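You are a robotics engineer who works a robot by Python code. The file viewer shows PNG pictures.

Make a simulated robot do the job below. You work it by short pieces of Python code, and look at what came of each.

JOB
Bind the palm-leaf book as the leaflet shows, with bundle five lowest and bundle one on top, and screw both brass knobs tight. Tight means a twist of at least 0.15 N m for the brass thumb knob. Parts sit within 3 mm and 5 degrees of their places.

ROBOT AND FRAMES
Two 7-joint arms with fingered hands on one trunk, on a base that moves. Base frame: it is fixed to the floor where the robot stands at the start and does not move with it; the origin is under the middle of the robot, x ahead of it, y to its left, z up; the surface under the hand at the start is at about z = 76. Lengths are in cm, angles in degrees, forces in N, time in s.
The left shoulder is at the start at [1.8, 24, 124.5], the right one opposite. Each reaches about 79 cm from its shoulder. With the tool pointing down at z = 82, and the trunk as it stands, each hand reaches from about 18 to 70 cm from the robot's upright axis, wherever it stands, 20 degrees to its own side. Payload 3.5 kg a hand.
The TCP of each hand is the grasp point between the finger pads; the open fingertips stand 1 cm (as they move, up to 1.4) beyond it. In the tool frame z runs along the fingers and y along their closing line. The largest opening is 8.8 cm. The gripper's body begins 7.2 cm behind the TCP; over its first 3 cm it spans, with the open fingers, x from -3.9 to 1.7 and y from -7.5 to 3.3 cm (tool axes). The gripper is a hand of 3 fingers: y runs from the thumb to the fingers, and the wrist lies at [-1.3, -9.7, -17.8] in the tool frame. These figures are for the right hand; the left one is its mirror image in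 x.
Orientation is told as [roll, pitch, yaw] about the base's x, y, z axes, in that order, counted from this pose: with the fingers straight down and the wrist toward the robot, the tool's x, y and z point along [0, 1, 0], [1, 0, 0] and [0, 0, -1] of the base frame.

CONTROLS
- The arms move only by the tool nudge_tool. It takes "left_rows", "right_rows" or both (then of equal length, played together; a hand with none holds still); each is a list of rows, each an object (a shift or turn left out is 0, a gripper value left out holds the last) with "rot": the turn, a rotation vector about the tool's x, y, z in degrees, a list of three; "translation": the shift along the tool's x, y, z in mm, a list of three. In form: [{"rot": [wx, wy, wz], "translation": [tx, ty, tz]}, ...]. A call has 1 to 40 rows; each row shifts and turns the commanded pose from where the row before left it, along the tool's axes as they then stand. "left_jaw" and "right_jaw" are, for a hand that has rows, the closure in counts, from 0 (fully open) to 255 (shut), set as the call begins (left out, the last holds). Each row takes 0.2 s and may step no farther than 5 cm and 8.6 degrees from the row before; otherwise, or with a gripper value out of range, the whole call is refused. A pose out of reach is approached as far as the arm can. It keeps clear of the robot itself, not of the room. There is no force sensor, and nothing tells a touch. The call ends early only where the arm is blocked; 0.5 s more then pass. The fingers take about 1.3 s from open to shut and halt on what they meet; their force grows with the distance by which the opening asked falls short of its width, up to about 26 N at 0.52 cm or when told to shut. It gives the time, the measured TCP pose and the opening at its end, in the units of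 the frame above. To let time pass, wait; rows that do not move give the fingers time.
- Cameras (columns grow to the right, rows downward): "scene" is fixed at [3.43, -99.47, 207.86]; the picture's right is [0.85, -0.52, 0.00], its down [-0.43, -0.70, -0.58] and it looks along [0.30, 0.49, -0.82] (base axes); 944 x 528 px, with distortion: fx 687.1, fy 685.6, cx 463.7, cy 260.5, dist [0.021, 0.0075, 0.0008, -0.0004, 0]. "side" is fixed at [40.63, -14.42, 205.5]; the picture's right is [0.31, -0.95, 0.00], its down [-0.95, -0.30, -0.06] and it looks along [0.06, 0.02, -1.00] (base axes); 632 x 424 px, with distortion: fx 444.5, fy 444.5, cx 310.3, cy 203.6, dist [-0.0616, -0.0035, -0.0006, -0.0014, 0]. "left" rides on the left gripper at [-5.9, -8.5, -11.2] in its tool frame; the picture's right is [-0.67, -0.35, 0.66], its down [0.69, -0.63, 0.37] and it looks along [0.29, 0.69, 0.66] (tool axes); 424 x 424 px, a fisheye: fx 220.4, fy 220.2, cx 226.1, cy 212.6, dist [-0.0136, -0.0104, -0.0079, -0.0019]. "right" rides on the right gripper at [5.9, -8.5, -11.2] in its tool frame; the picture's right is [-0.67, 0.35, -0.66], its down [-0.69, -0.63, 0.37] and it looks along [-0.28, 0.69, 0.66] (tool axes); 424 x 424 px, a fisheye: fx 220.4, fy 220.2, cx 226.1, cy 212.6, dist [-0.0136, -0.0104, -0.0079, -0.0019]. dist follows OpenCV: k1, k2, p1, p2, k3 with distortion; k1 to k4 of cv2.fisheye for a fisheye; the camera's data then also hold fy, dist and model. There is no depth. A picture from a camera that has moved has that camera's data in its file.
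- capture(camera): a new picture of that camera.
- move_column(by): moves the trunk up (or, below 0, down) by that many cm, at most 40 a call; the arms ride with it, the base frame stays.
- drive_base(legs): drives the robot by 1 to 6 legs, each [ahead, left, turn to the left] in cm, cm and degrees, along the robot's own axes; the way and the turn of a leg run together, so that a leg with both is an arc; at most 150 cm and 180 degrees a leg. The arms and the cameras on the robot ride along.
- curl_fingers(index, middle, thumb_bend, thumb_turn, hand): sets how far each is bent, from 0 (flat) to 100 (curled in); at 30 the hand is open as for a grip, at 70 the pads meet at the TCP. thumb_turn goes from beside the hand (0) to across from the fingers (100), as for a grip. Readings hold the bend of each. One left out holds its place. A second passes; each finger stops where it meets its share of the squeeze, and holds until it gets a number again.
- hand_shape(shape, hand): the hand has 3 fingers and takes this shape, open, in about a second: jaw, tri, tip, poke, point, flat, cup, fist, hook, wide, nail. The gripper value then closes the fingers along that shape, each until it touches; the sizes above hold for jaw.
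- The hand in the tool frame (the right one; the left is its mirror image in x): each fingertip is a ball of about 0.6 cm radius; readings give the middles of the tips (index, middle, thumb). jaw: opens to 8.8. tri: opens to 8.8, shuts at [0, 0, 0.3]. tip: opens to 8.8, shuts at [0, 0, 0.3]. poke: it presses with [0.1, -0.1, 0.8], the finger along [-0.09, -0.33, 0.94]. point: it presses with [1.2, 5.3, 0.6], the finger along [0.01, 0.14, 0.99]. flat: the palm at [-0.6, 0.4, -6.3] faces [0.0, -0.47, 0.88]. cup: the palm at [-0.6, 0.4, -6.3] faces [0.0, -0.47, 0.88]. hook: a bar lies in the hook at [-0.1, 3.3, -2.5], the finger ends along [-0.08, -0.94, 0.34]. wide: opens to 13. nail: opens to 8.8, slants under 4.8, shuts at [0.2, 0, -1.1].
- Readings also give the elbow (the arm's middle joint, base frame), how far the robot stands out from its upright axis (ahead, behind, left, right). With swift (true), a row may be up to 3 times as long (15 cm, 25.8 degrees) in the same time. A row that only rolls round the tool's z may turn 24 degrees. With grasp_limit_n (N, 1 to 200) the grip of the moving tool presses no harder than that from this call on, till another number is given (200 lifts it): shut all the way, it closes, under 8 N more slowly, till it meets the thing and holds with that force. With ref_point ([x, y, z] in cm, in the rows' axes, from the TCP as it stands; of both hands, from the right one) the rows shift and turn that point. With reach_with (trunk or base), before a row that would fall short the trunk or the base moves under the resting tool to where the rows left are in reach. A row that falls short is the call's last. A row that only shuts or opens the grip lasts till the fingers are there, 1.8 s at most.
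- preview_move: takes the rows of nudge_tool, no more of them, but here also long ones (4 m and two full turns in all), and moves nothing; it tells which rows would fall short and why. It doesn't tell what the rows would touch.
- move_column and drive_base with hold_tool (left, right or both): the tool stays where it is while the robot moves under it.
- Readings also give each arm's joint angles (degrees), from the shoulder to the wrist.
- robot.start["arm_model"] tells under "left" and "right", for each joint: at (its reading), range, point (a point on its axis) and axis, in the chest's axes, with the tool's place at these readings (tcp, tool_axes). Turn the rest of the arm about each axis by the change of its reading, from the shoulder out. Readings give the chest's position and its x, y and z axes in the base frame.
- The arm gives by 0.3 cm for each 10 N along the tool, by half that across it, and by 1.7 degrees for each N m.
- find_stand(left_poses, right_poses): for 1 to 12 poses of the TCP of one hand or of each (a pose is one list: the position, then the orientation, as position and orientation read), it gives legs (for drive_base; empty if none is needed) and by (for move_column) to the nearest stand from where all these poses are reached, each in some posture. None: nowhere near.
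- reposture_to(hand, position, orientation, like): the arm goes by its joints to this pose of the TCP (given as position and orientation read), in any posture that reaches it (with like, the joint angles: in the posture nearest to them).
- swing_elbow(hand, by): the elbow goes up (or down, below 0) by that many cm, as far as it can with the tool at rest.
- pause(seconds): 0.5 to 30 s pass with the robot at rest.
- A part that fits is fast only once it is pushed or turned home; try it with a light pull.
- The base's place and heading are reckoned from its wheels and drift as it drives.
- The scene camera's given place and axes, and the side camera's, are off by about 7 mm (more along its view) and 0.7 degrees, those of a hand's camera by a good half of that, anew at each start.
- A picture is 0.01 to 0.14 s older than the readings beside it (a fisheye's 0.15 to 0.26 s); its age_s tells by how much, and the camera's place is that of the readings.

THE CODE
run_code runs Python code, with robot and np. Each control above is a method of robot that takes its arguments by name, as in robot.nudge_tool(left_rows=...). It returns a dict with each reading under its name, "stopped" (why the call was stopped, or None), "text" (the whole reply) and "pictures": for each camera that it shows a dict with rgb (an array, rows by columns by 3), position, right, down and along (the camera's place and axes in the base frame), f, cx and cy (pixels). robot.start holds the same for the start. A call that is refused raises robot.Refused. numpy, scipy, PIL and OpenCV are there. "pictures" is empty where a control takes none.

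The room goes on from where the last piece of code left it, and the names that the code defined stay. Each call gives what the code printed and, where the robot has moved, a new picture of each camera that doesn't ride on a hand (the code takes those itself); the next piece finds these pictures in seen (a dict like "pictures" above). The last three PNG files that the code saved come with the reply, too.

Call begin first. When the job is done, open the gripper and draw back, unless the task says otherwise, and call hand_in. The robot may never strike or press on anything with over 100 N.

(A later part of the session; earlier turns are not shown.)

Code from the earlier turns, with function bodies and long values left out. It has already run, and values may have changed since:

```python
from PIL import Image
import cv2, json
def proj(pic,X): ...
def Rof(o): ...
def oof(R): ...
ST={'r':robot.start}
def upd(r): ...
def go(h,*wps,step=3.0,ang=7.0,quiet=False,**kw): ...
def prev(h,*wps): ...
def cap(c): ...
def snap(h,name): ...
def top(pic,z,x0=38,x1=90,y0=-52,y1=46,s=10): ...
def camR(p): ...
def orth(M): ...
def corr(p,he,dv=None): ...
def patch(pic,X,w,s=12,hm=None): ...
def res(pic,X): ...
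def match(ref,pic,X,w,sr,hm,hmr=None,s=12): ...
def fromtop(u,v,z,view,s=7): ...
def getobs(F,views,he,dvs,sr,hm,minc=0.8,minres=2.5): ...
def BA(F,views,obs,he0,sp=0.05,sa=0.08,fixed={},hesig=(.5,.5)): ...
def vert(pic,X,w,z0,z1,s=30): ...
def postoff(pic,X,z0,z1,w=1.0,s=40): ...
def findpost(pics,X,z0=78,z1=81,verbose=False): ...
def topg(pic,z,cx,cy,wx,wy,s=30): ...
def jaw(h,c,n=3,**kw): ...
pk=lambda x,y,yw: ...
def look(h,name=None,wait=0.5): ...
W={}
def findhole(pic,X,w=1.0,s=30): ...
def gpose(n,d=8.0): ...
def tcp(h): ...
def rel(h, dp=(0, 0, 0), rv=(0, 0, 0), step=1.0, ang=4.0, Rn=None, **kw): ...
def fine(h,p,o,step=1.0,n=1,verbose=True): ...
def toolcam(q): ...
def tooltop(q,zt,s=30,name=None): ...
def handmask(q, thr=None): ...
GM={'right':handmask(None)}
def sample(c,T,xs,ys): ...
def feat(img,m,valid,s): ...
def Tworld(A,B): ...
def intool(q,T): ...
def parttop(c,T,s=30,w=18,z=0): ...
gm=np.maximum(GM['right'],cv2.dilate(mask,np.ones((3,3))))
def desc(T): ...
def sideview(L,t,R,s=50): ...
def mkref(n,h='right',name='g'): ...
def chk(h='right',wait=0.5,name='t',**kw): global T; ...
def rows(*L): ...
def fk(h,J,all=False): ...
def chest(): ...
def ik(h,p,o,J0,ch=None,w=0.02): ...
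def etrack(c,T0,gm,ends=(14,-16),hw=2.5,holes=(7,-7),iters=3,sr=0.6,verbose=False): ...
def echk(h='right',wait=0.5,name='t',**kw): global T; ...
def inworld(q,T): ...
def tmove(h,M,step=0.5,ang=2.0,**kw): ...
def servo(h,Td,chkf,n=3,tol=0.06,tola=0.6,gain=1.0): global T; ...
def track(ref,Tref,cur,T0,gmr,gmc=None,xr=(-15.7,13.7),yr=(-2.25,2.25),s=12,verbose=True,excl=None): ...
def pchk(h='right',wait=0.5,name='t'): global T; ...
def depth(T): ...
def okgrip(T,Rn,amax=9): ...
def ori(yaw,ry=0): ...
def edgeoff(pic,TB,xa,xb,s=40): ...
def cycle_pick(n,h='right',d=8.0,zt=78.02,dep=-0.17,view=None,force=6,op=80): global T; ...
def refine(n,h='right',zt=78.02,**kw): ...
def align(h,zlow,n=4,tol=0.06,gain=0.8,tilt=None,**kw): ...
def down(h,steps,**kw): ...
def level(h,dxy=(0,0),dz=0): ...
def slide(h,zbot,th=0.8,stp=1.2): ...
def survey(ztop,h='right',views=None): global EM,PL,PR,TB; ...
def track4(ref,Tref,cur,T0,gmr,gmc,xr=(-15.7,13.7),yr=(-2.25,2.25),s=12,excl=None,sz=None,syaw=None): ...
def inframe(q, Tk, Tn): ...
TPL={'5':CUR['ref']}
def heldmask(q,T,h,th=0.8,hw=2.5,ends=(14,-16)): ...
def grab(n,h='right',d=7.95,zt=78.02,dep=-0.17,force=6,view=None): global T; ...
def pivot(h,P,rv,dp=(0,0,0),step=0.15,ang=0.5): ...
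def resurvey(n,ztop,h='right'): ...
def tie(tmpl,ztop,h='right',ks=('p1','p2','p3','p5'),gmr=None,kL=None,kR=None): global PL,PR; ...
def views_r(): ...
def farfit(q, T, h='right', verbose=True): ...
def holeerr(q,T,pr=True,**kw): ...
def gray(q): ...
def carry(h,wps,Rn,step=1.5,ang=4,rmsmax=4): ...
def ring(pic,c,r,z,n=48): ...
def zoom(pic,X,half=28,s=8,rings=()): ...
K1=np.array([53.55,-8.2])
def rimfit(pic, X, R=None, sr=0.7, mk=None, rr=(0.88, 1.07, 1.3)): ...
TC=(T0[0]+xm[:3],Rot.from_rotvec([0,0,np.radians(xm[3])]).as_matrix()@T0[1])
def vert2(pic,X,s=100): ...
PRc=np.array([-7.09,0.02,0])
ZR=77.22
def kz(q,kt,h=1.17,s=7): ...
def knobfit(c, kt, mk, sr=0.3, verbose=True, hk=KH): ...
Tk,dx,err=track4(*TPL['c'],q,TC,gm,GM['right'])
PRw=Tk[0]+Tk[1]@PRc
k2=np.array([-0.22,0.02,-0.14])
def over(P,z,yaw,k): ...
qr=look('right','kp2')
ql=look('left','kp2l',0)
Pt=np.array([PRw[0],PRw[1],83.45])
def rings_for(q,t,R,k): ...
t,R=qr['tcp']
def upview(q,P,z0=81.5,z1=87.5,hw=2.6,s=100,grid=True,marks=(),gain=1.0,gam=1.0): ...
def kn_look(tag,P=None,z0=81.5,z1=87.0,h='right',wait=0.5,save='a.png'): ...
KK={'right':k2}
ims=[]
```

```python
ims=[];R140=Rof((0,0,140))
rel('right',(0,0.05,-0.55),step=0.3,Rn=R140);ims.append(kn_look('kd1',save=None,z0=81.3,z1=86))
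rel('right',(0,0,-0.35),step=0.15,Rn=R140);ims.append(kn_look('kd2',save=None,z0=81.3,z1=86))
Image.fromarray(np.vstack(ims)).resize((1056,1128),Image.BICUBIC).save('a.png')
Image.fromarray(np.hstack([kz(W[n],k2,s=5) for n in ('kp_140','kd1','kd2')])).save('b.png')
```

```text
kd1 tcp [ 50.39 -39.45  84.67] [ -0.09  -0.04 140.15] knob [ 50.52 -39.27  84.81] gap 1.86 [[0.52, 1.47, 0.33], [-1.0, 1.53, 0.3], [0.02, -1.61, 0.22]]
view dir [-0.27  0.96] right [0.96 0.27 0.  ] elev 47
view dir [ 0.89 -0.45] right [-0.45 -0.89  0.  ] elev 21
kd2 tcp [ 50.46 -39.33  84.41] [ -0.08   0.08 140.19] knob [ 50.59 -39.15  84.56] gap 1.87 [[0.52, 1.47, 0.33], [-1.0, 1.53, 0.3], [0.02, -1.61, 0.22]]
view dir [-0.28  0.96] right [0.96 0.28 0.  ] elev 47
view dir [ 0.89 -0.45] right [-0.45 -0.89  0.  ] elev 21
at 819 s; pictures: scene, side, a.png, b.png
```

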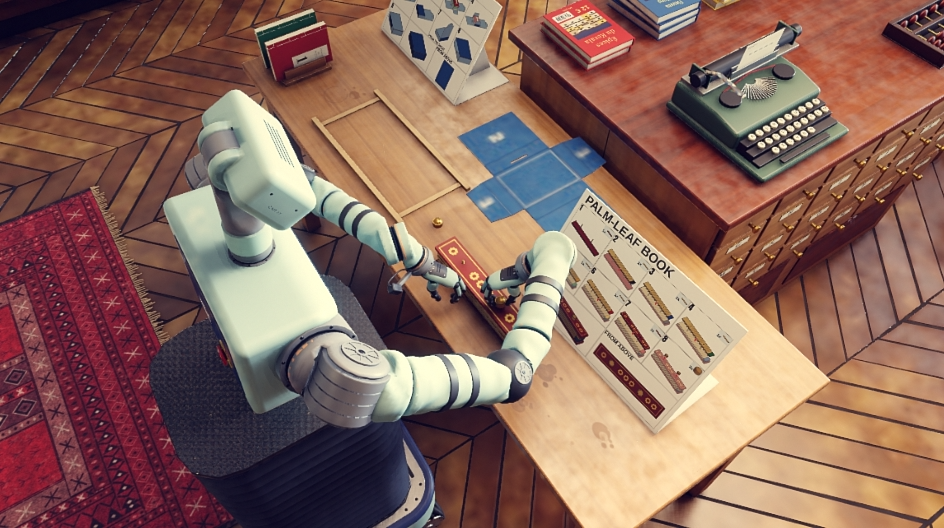

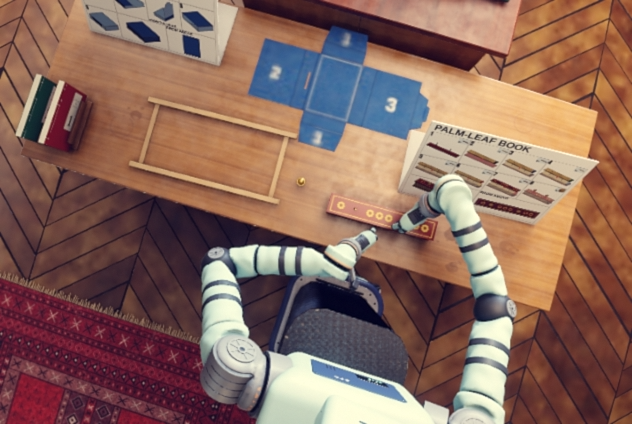

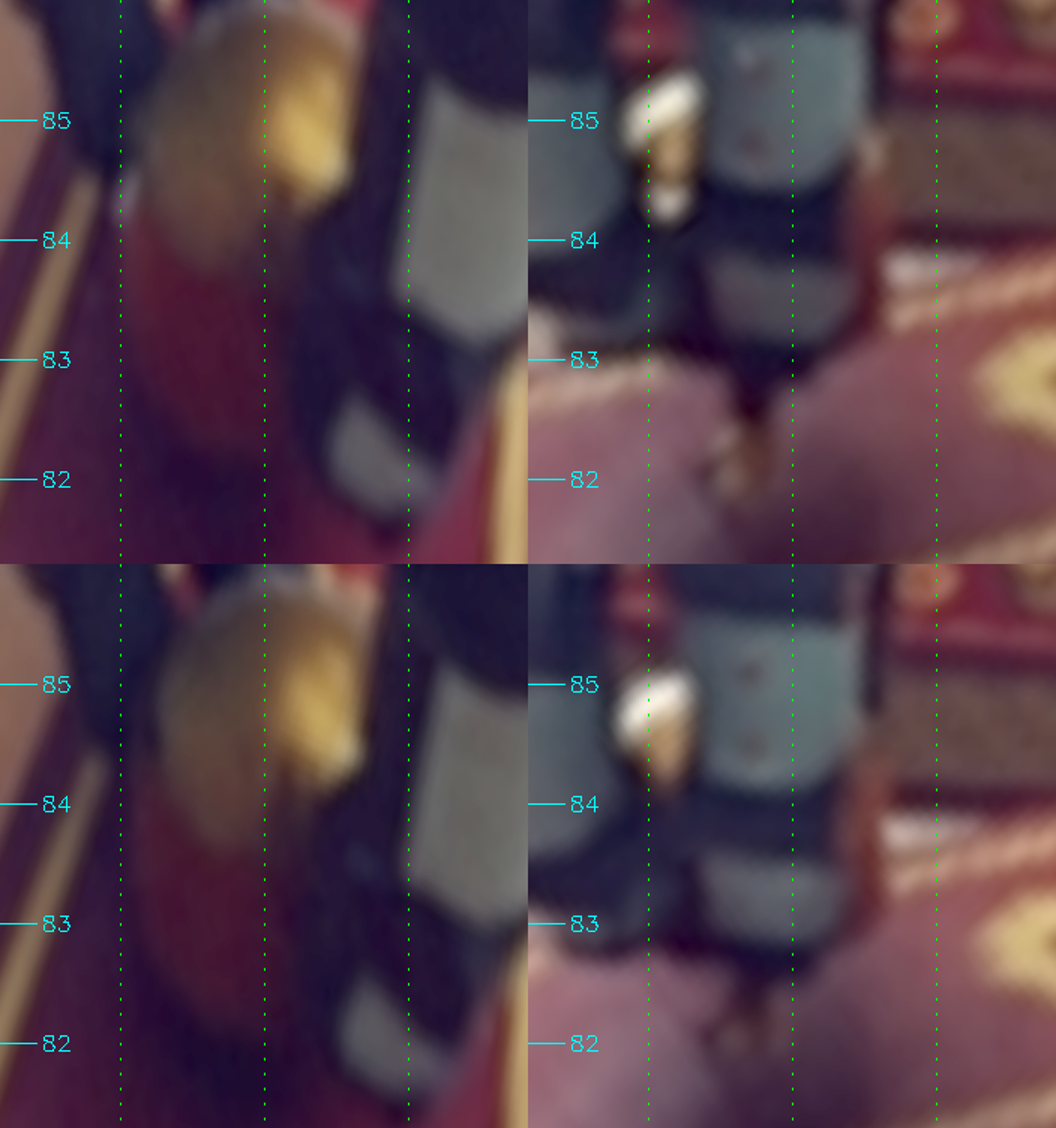

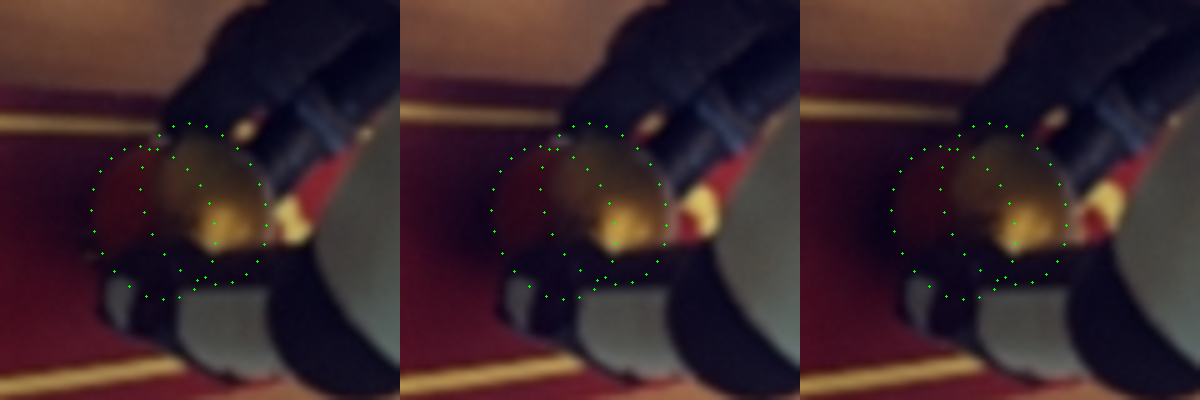

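```python
def relpos(q,h='right',Pc=None,verbose=True):
    Pc=PRc if Pc is None else Pc
    Tk,dx,err=track4(*TPL['c'],q,TC,gm,GM[h]);t,R=q['tcp']
    d=t+R@KK[h]-(Tk[0]+Tk[1]@Pc)
    if verbose: print('  knob rim - post foot',d.round(2),'cover dx',dx.round(2),'err %.2f'%err)
    return d,Tk
for n in ('kp2','kp_40','kp_140','kd1','kd2'): relpos(W[n])
ims=[]
rel('right',(0,0,-0.3),step=0.1,Rn=R140);ims.append(kn_look('kd3',save=None,z0=81.3,z1=86));relpos(W['kd3'])
Image.fromarray(np.vstack(ims)).resize((1056,564),Image.BICUBIC).save('a.png')
def bright(im,g=0.6): return (255*(im/255.)**g).astype(np.uint8)
Image.fromarray(bright(np.hstack([kz(W[n],k2,s=6) for n in ('kd2','kd3')]))).save('b.png')
```

```text
knob rim - post foot [0.03 0.2  3.9 ] cover dx [-0.1  -0.05  0.06  0.1 ] err 0.82
  knob rim - post foot [0.03 0.03 3.12] cover dx [-0.07 -0.15  0.07 -0.09] err 0.92
  knob rim - post foot [-0.   -0.06  2.93] cover dx [-0.07  0.02  0.12  0.27] err 0.34
  knob rim - post foot [0.   0.01 2.42] cover dx [-0.06 -0.04  0.14  0.2 ] err 0.36
  knob rim - post foot [-0.02  0.07  2.16] cover dx [0.02 0.02 0.15 0.24] err 0.39
kd3 tcp [ 50.32 -39.3   83.97] [ -0.1    0.09 140.19] knob [ 50.44 -39.12  84.11] gap 1.87 [[0.52, 1.47, 0.33], [-1.0, 1.53, 0.3], [0.02, -1.61, 0.22]]
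view dir [-0.27  0.96] right [0.96 0.27 0.  ] elev 46
view dir [ 0.89 -0.45] right [-0.45 -0.89  0.  ] elev 21
  knob rim - post foot [-0.1   0.05  1.77] cover dx [-0.06  0.06  0.09  0.32] err 0.41
at 820 s; pictures: scene, side, a.png, b.png
```

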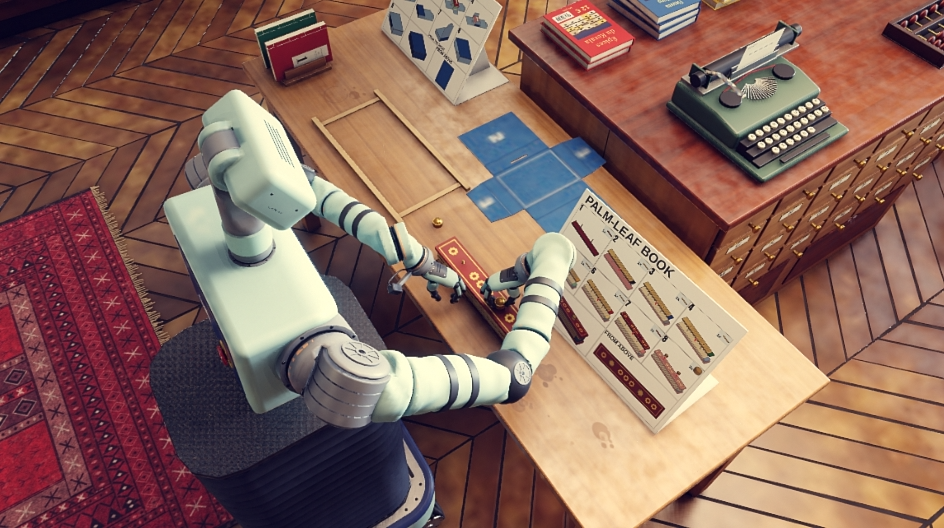

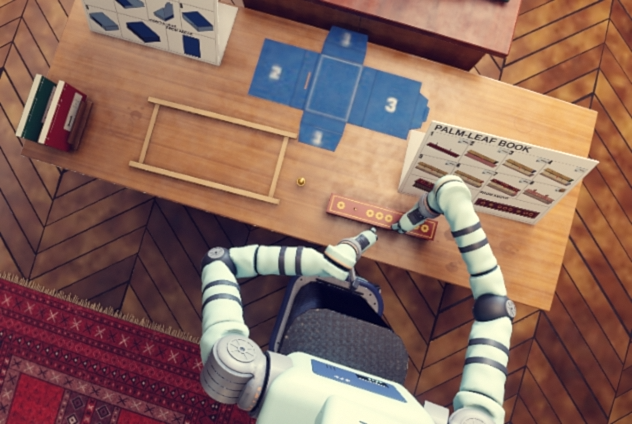

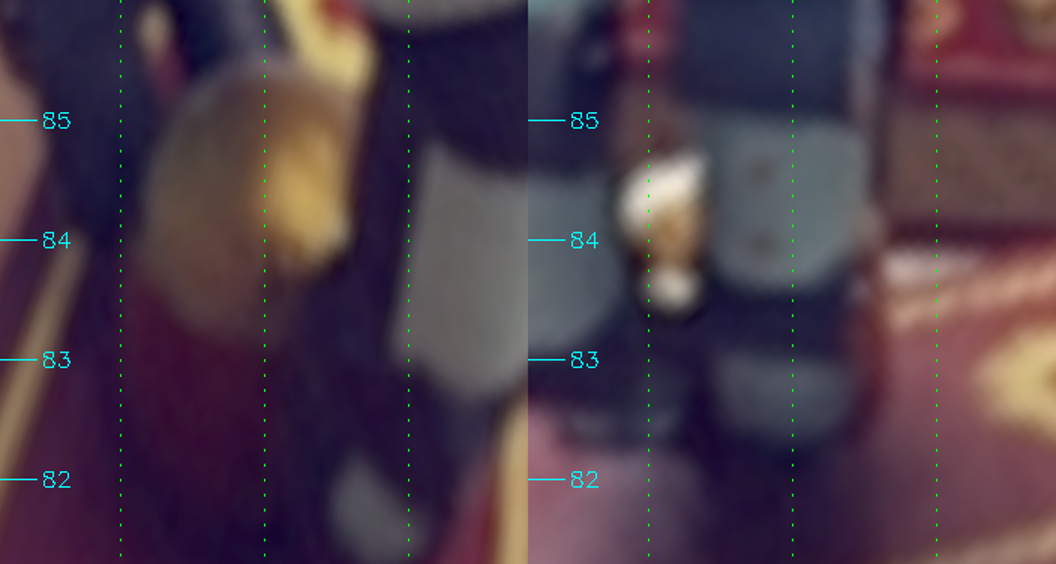

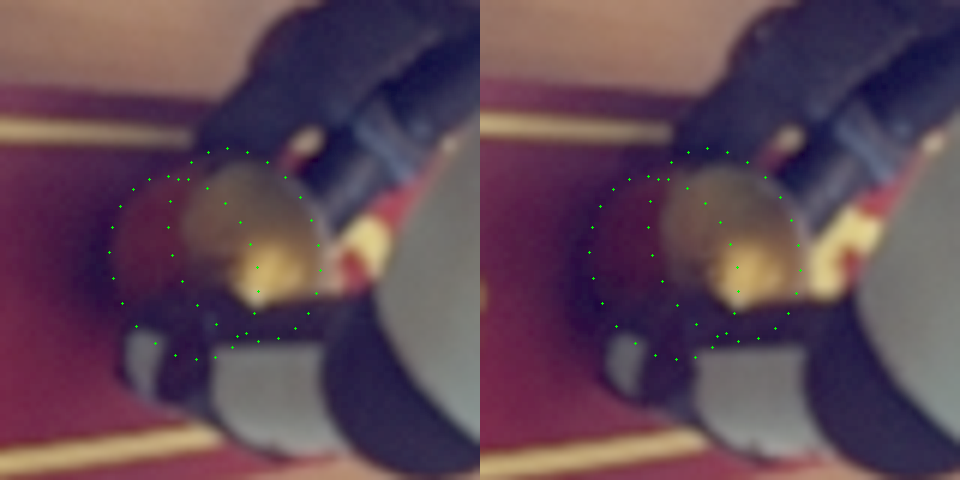

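```python
ims=[];names=[]
for i,dp in enumerate([(0.06,-0.03,-0.15),(0,0,-0.15)]):
    n='kd%d'%(4+i);names.append(n)
    rel('right',dp,step=0.08,Rn=R140);ims.append(kn_look(n,save=None,z0=81.3,z1=86));relpos(W[n])
Image.fromarray(np.vstack(ims)).resize((1056,1128),Image.BICUBIC).save('a.png')
Image.fromarray(bright(np.hstack([kz(W[n],k2,s=6) for n in ['kd3']+names]))).save('b.png')
```

```text
kd4 tcp [ 50.35 -39.46  83.89] [ -0.2    0.01 140.27] knob [ 50.48 -39.28  84.03] gap 1.83 [[0.52, 1.47, 0.33], [-1.0, 1.53, 0.3], [0.02, -1.61, 0.22]]
view dir [-0.27  0.96] right [0.96 0.27 0.  ] elev 45
view dir [ 0.89 -0.45] right [-0.45 -0.89  0.  ] elev 21
  knob rim - post foot [-0.03 -0.    1.69] cover dx [-0.1  -0.04  0.09  0.39] err 0.40
kd5 tcp [ 50.33 -39.37  83.69] [ -0.04   0.07 140.18] knob [ 50.45 -39.19  83.83] gap 1.84 [[0.52, 1.47, 0.33], [-1.0, 1.53, 0.3], [0.02, -1.61, 0.22]]
view dir [-0.27  0.96] right [0.96 0.27 0.  ] elev 45
view dir [ 0.89 -0.45] right [-0.45 -0.89  0.  ] elev 21
  knob rim - post foot [-0.08 -0.01  1.5 ] cover dx [-0.06  0.05  0.08  0.31] err 0.43
at 823 s; pictures: scene, side, a.png, b.png
```

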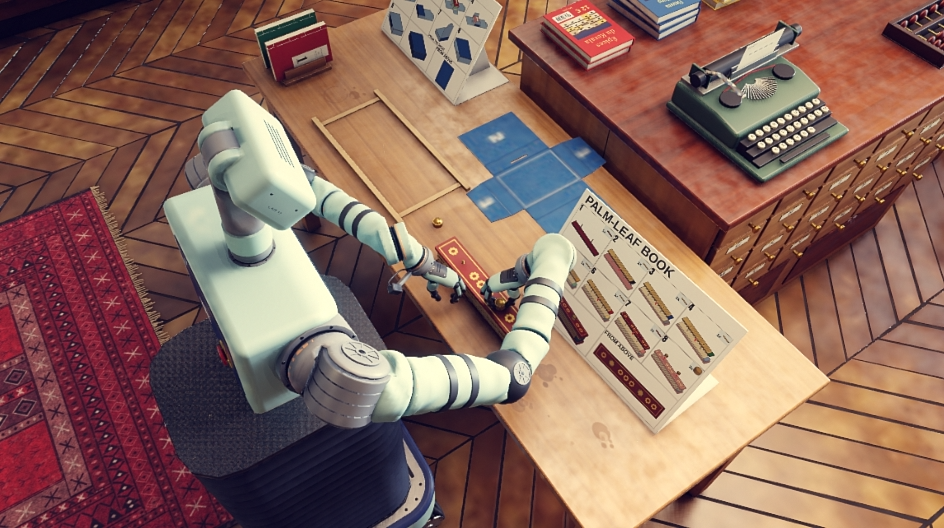

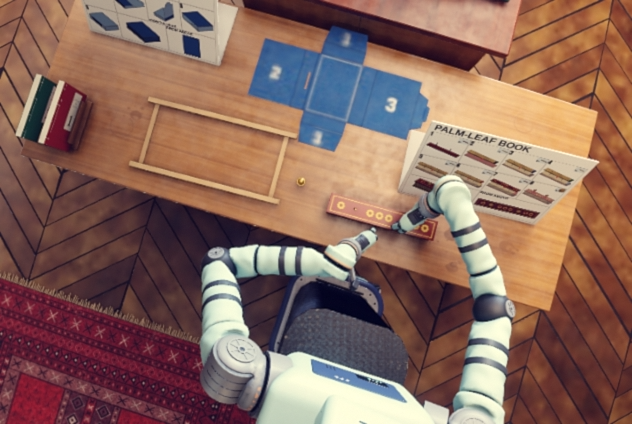

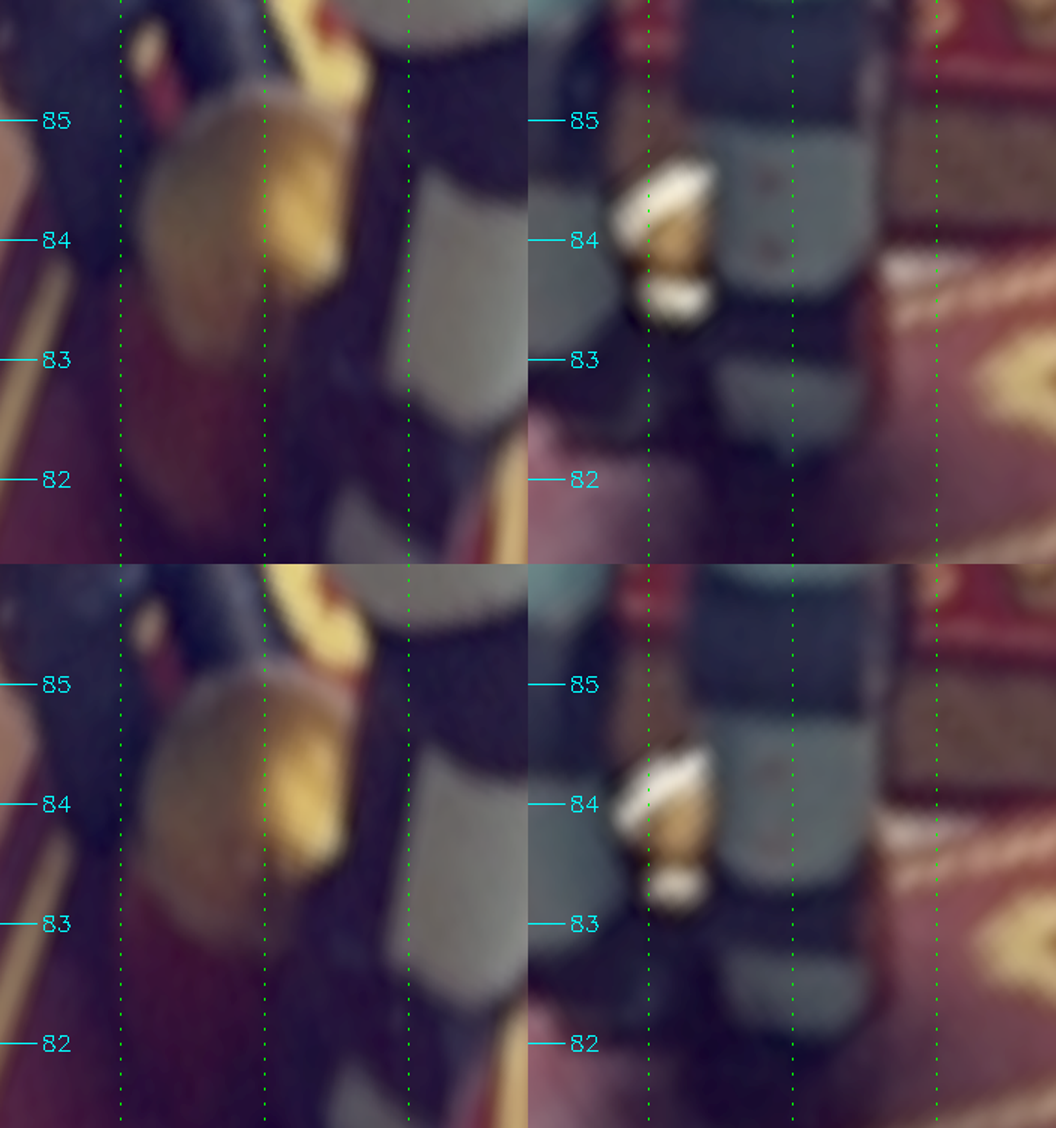

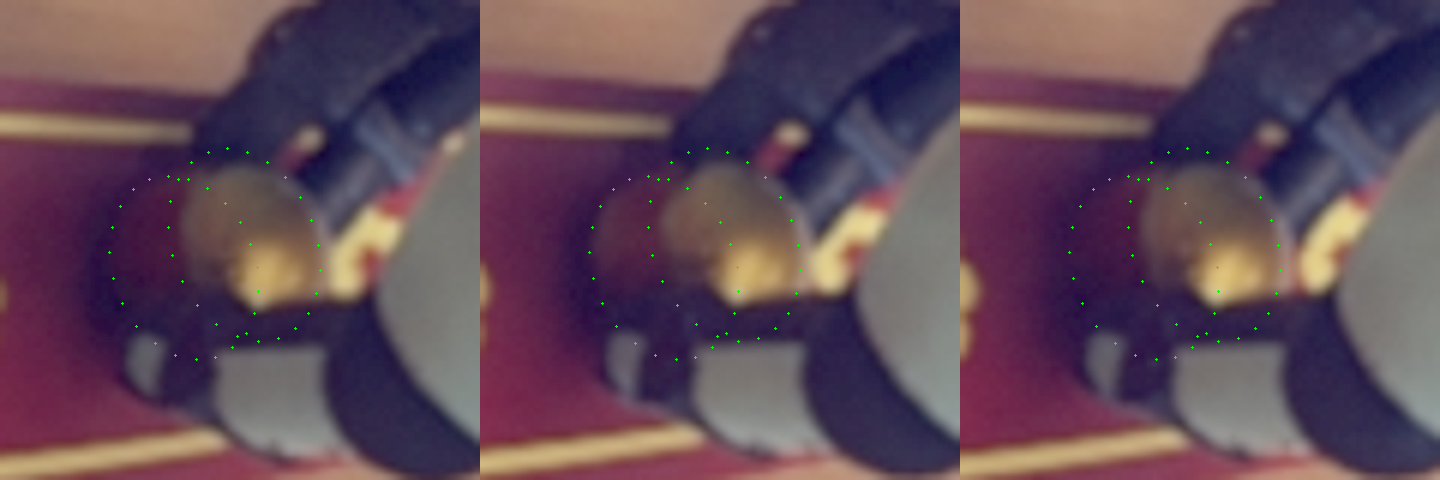

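```python
def twist(h,deg,dz=0.0,per=6.0,k=None,**kw):
    # deg>0: clockwise seen from above, about the knob's axis; dz>0: down
    k=KK[h] if k is None else k
    n=int(np.ceil(abs(deg)/per));rws=[{'rot':[0,0,deg/n],'translation':[0,0,10*dz/n]}]*n
    r=upd(robot.nudge_tool(**{h+'_rows':rws},ref_point=[float(k[0]),float(k[1]),0.0],**kw))
    if r['stopped']: print('STOP',r['stopped'])
    return r
ims=[];names=[]
n='kd6';names.append(n);rel('right',(0.03,0,-0.12),step=0.06,Rn=R140);ims.append(kn_look(n,save=None,z0=81.3,z1=86));relpos(W[n])
n='ks1';names.append(n);twist('right',70,0.0,per=5);ims.append(kn_look(n,save=None,z0=81.3,z1=86));relpos(W[n])
Image.fromarray(np.vstack(ims)).resize((1056,1128),Image.BICUBIC).save('a.png')
Image.fromarray(bright(np.hstack([kz(W[n],k2,s=6) for n in ['kd5']+names]))).save('b.png')
```

```text
kd6 tcp [ 50.39 -39.34  83.59] [ -0.14   0.07 140.21] knob [ 50.51 -39.16  83.73] gap 1.73 [[0.53, 1.22, 0.28], [-1.0, 1.53, 0.3], [0.02, -1.61, 0.22]]
view dir [-0.27  0.96] right [0.96 0.27 0.  ] elev 45
view dir [ 0.9  -0.45] right [-0.45 -0.9   0.  ] elev 21
  knob rim - post foot [-0.13  0.02  1.36] cover dx [-0.01  0.05  0.12  0.78] err 0.48
ks1 tcp [ 50.39 -39.05  83.62] [ 0.46  0.11 70.11] knob [ 50.6  -39.11  83.75] gap 1.7 [[0.53, 1.22, 0.28], [-1.0, 1.53, 0.3], [-0.06, -1.56, 0.24]]
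view dir [0.81 0.58] right [ 0.58 -0.81  0.  ] elev 45
view dir [ 0.9  -0.44] right [-0.44 -0.9   0.  ] elev 21
  knob rim - post foot [-0.19  0.14  1.52] cover dx [ 0.14 -0.02 -0.01  0.76] err 0.91
at 828 s; pictures: scene, side, a.png, b.png
```

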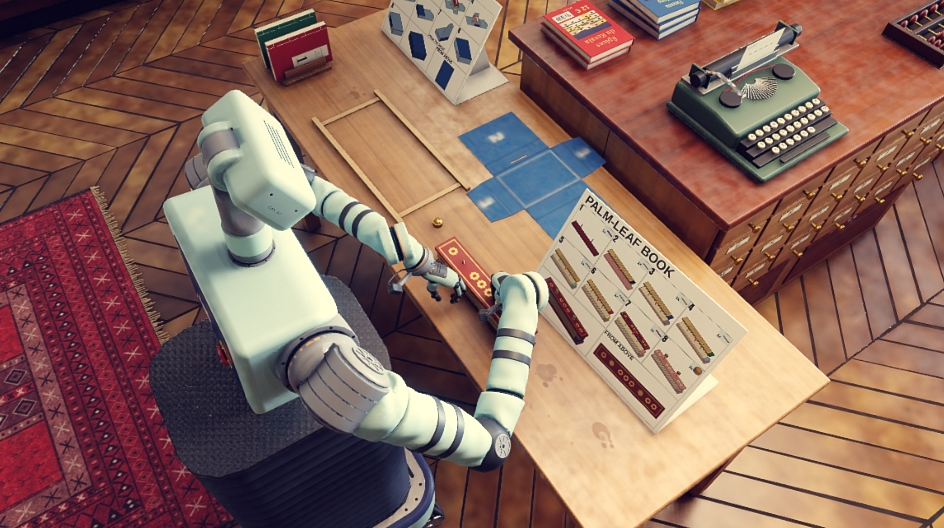

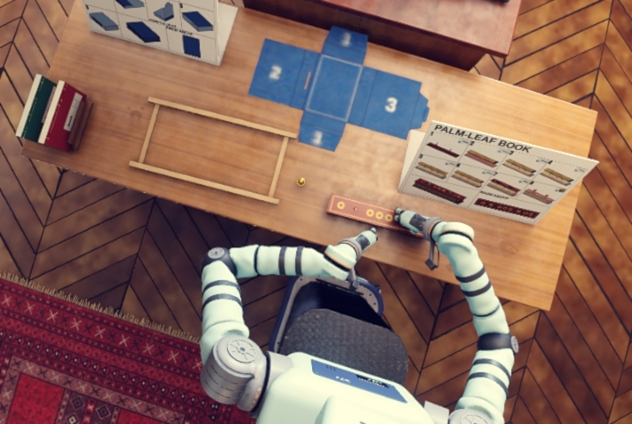

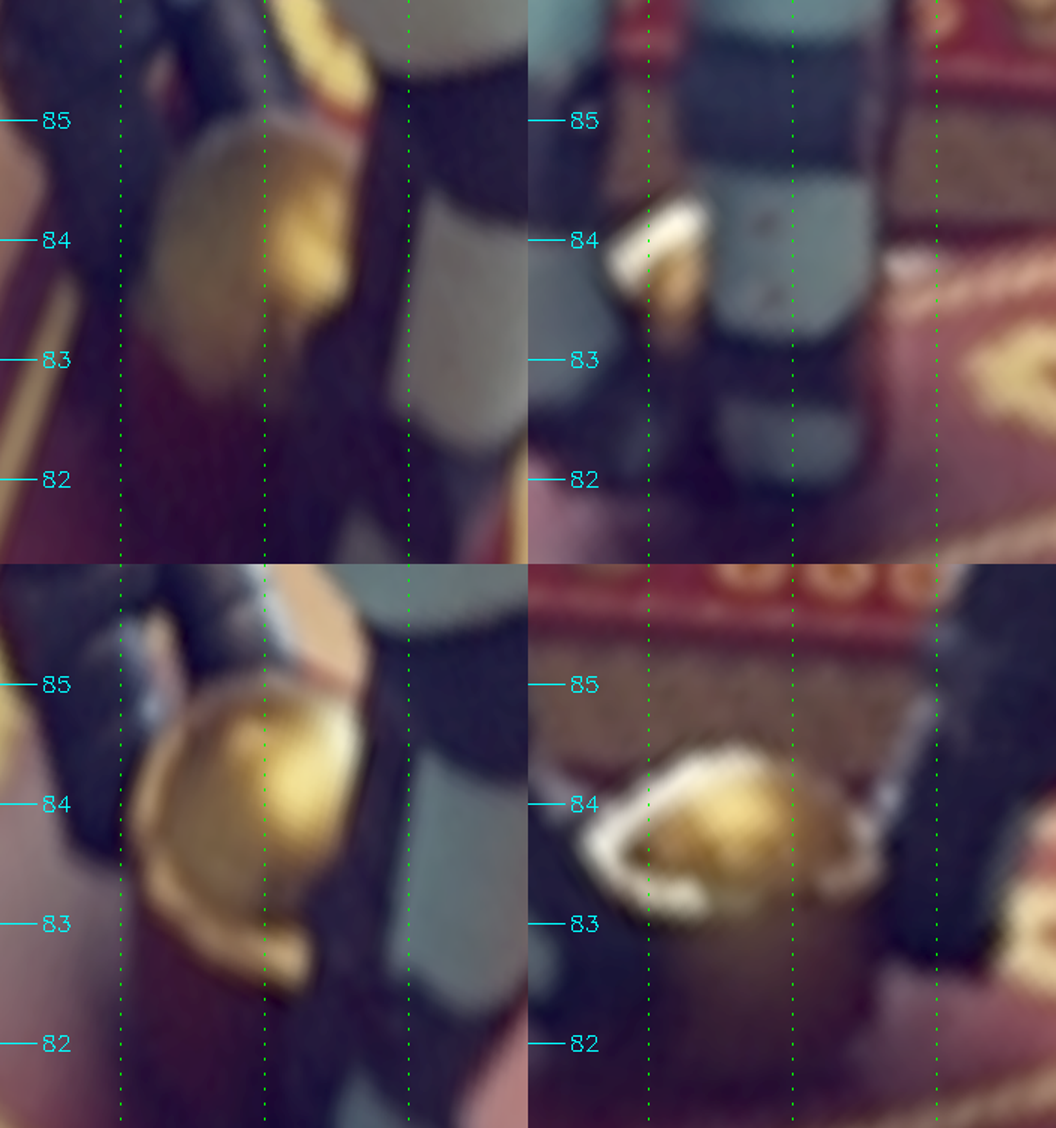

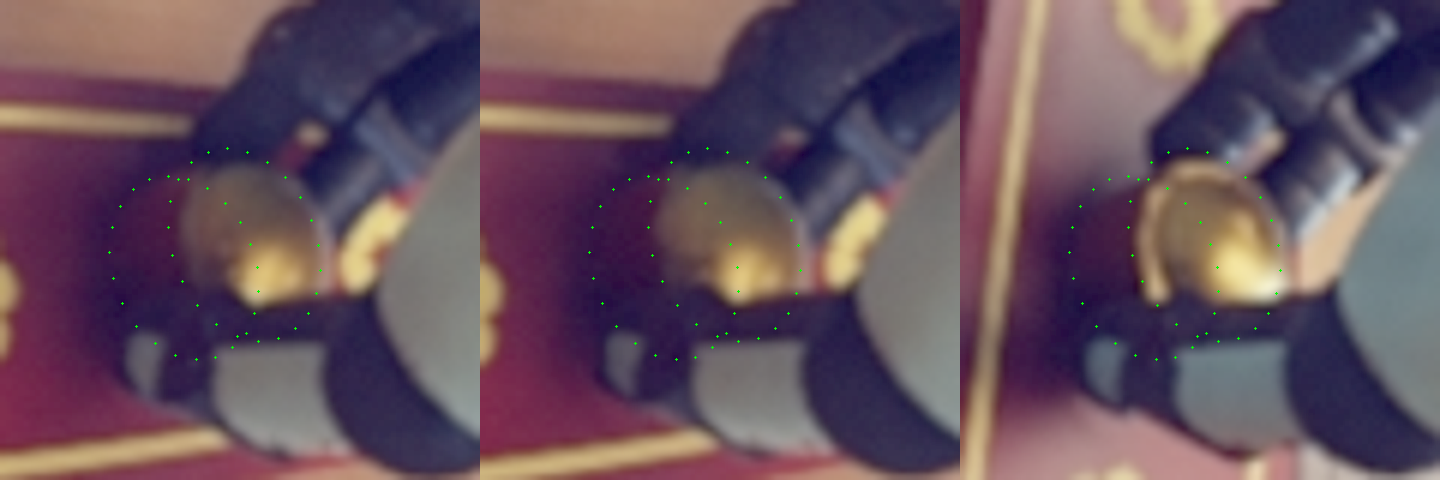

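```python
twist('right',45,0.0,per=5)
im1=kn_look('ks2',save=None,z0=81.3,z1=86);relpos(W['ks2'])
jaw('right',135,n=4)
twist('right',-45,-2.5,per=8)
im2=kn_look('ks3',save=None,z0=81.3,z1=86);relpos(W['ks3'])
Image.fromarray(np.vstack([im1,im2])).resize((1056,1128),Image.BICUBIC).save('a.png')
Image.fromarray(np.hstack([np.asarray(Image.fromarray(W[n]['rgb']).resize((640,640))) for n in ('ks3','ks3o')])).save('b.png')
```

```text
ks2 tcp [ 50.41 -38.94  83.59] [ 0.12 -0.   25.27] knob [ 50.52 -39.13  83.73] gap 1.73 [[0.47, 1.26, 0.27], [-0.92, 1.47, 0.28], [-0.02, -1.61, 0.21]]
view dir [ 0.99 -0.16] right [-0.16 -0.99  0.  ] elev 45
view dir [ 0.89 -0.45] right [-0.45 -0.89  0.  ] elev 21
  knob rim - post foot [-0.07  0.2   1.46] cover dx [-0.02 -0.1   0.01  0.45] err 0.95
jaw 135 gap 3.91 [[0.51, 2.63, 0.3], [-0.9, 2.68, 0.37], [-0.04, -2.83, 0.32]] [52.0, 51.0, 52.0, 100.0]
ks3 tcp [ 50.37 -39.07  86.14] [ 0.16 -0.09 70.22] knob [ 50.58 -39.12  86.27] gap 3.92 [[0.51, 2.63, 0.3], [-0.9, 2.68, 0.37], [-0.04, -2.83, 0.32]]
view dir [0.81 0.58] right [ 0.58 -0.81  0.  ] elev 51
view dir [ 0.9  -0.45] right [-0.45 -0.9   0.  ] elev 21
  knob rim - post foot [-0.1   0.11  3.99] cover dx [0.07 0.   0.03 0.44] err 0.75
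at 835 s; pictures: scene, side, a.png, b.png
```

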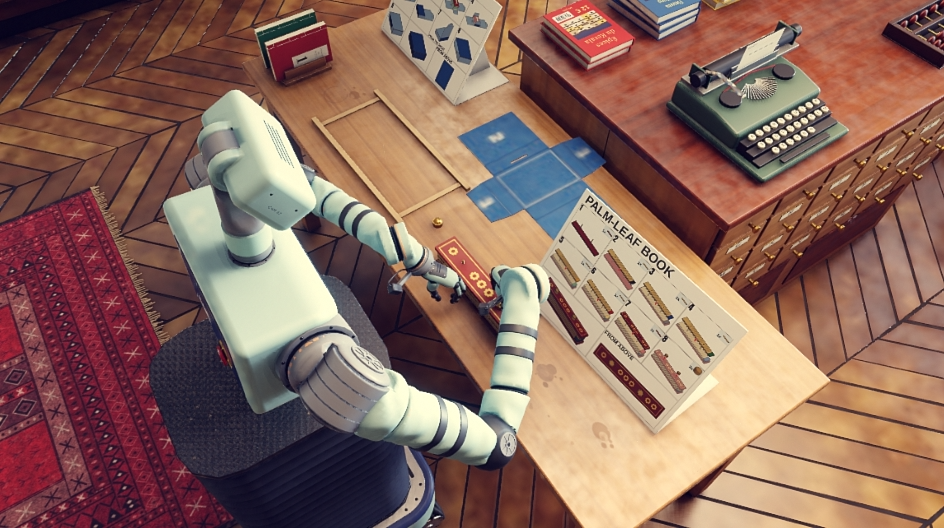

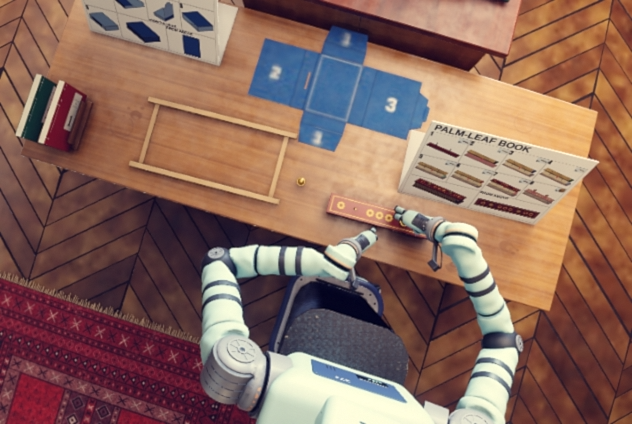

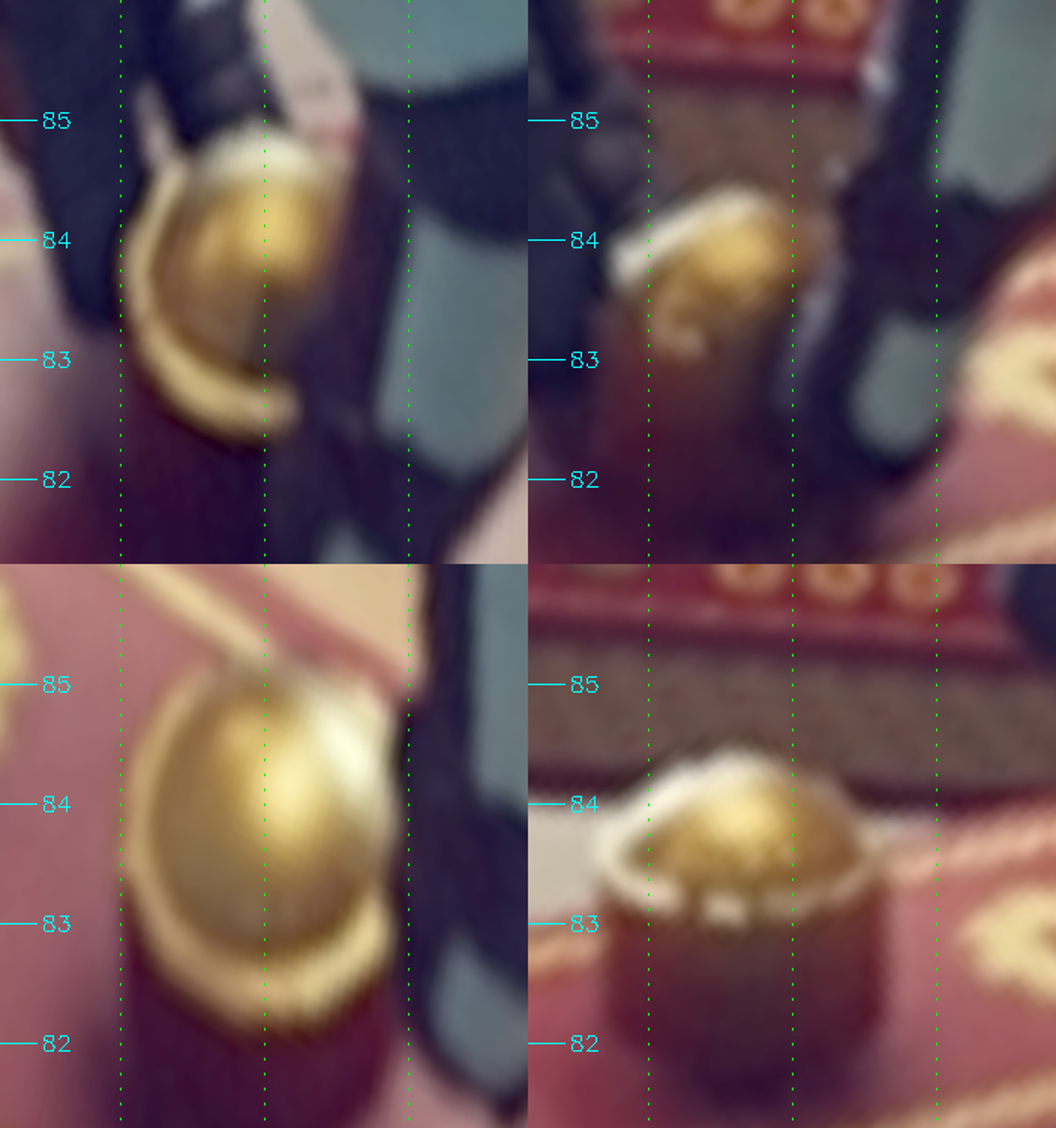

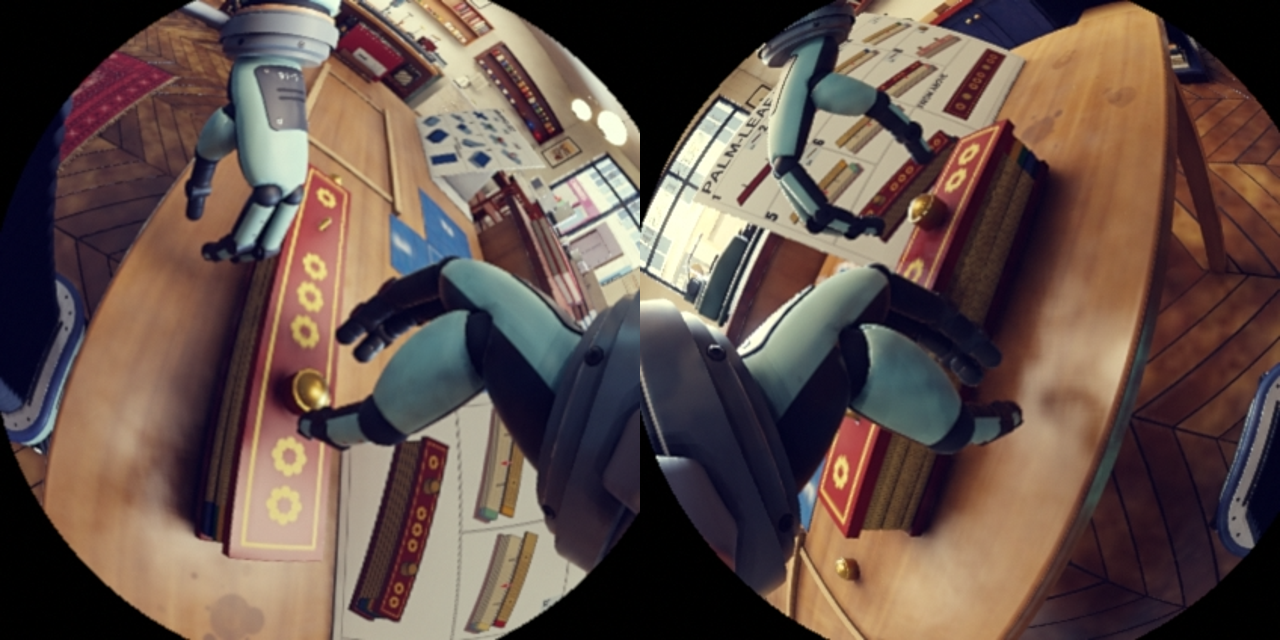

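```python
go('right',((50.5,-42,90),(0,0,60)),step=2)
print(K1,ZR)
jaw('left',110,grasp_limit_n=10)
wps=[((42,-30,88),(0,0,-35)),((46,-15,89),(0,0,-25)),((53.7,-8.2,83),(0,0,-15))]
prev('left',*wps);go('left',*wps,step=2.5)
q=look('left','k1a')
X,sc=rimfit(q,[53.7,-8.2,ZR-0.1],sr=1.2);print(X,sc)
Image.fromarray(np.hstack([np.asarray(Image.fromarray(q['rgb']).resize((560,560))),zoom(q,X,35,8,[ring(q,X,1.2,X[2],24),ring(q,X,1.2,X[2]-1.17,24)])])).save('a.png')
```

```text
right t 835.7 [50.53, -42.01, 89.92] [0.3, 0.0, 59.9] gap 3.92 J [35.9, 33.6, -30.5, 108.5, 81.6, -89.9, 16.2] elb [27.05, -70.25, 98.95]
[53.55 -8.2 ] 77.22
jaw 110 gap 4.83 [[-0.49, 3.07, 0.29], [0.88, 3.1, 0.34], [0.02, -3.09, 0.16]] [47.0, 47.0, 49.0, 100.0]
every row is in reach
left fingertips at the last pose, as now bent (base frame): [[56.6, -9.4, 82.8], [57.0, -8.0, 82.8], [50.7, -7.3, 82.9]]
left t 841.1 [53.81, -8.19, 83.15] [0.2, 0.1, -14.7] gap 4.84 J [26.0, 54.1, -36.0, 107.9, 53.8, -68.1, 53.4] elb [22.32, 13.12, 102.9]
[53.44 -7.98 77.12] 0.31929514
at 842 s; pictures: scene, side, a.png
```

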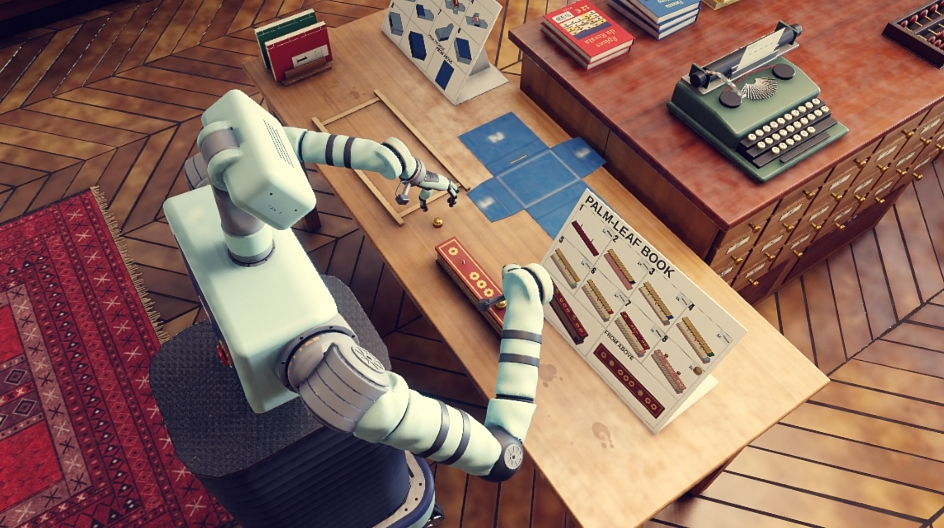

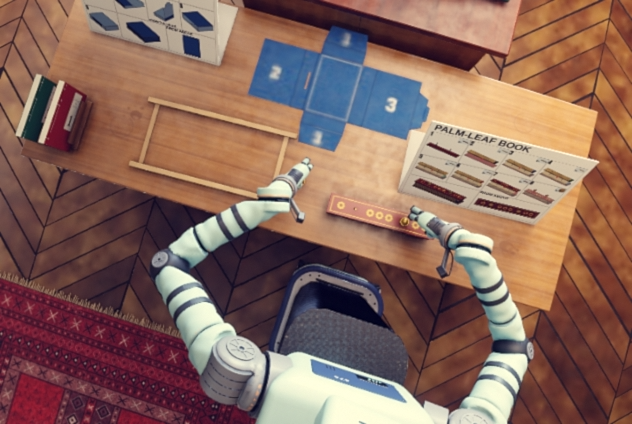

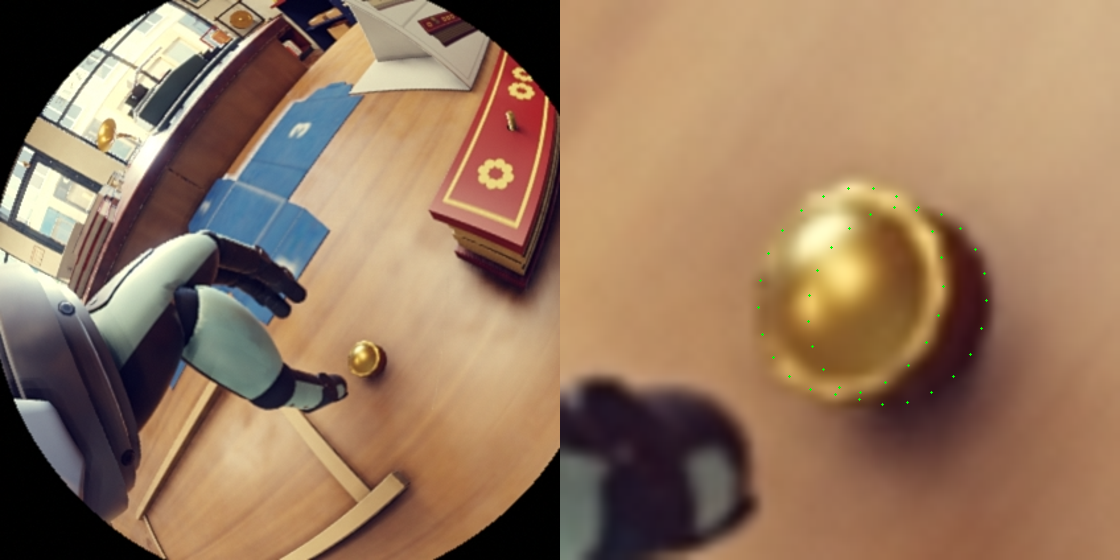

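```python
KK['left']=np.array([0.18,0.0,-0.14])
go('left',over(X,80.5,-85,KK['left']),step=1.5,quiet=True)
qb=look('left','k1b');Xb,sc=rimfit(qb,X,sr=0.6);print(Xb,sc)
go('left',over(X,80.0,0,KK['left']),step=1.5,quiet=True)
qc=look('left','k1c');Xc,sc=rimfit(qc,X,sr=0.6);print(Xc,sc)
def trix(lst):
    A=np.zeros((3,3));b=np.zeros(3)
    for qq,XX in lst:
        d=XX-qq['position'];d/=np.linalg.norm(d);M=np.eye(3)-np.outer(d,d);A+=M;b+=M@qq['position']
    return np.linalg.solve(A,b)
X1=trix([(q,X),(qb,Xb),(qc,Xc)]);print(X1)
Image.fromarray(np.hstack([zoom(qq,X1,35,7,[ring(qq,X1,1.2,X1[2],24),ring(qq,X1,1.2,X1[2]-1.17,24)]) for qq in (q,qb,qc)])).save('a.png')
```

```text
[53.51 -7.97 77.12] 0.5246247
[53.41 -8.03 77.12] 0.5031376
[53.49 -7.98 77.06]
at 848 s; pictures: scene, side, a.png
```

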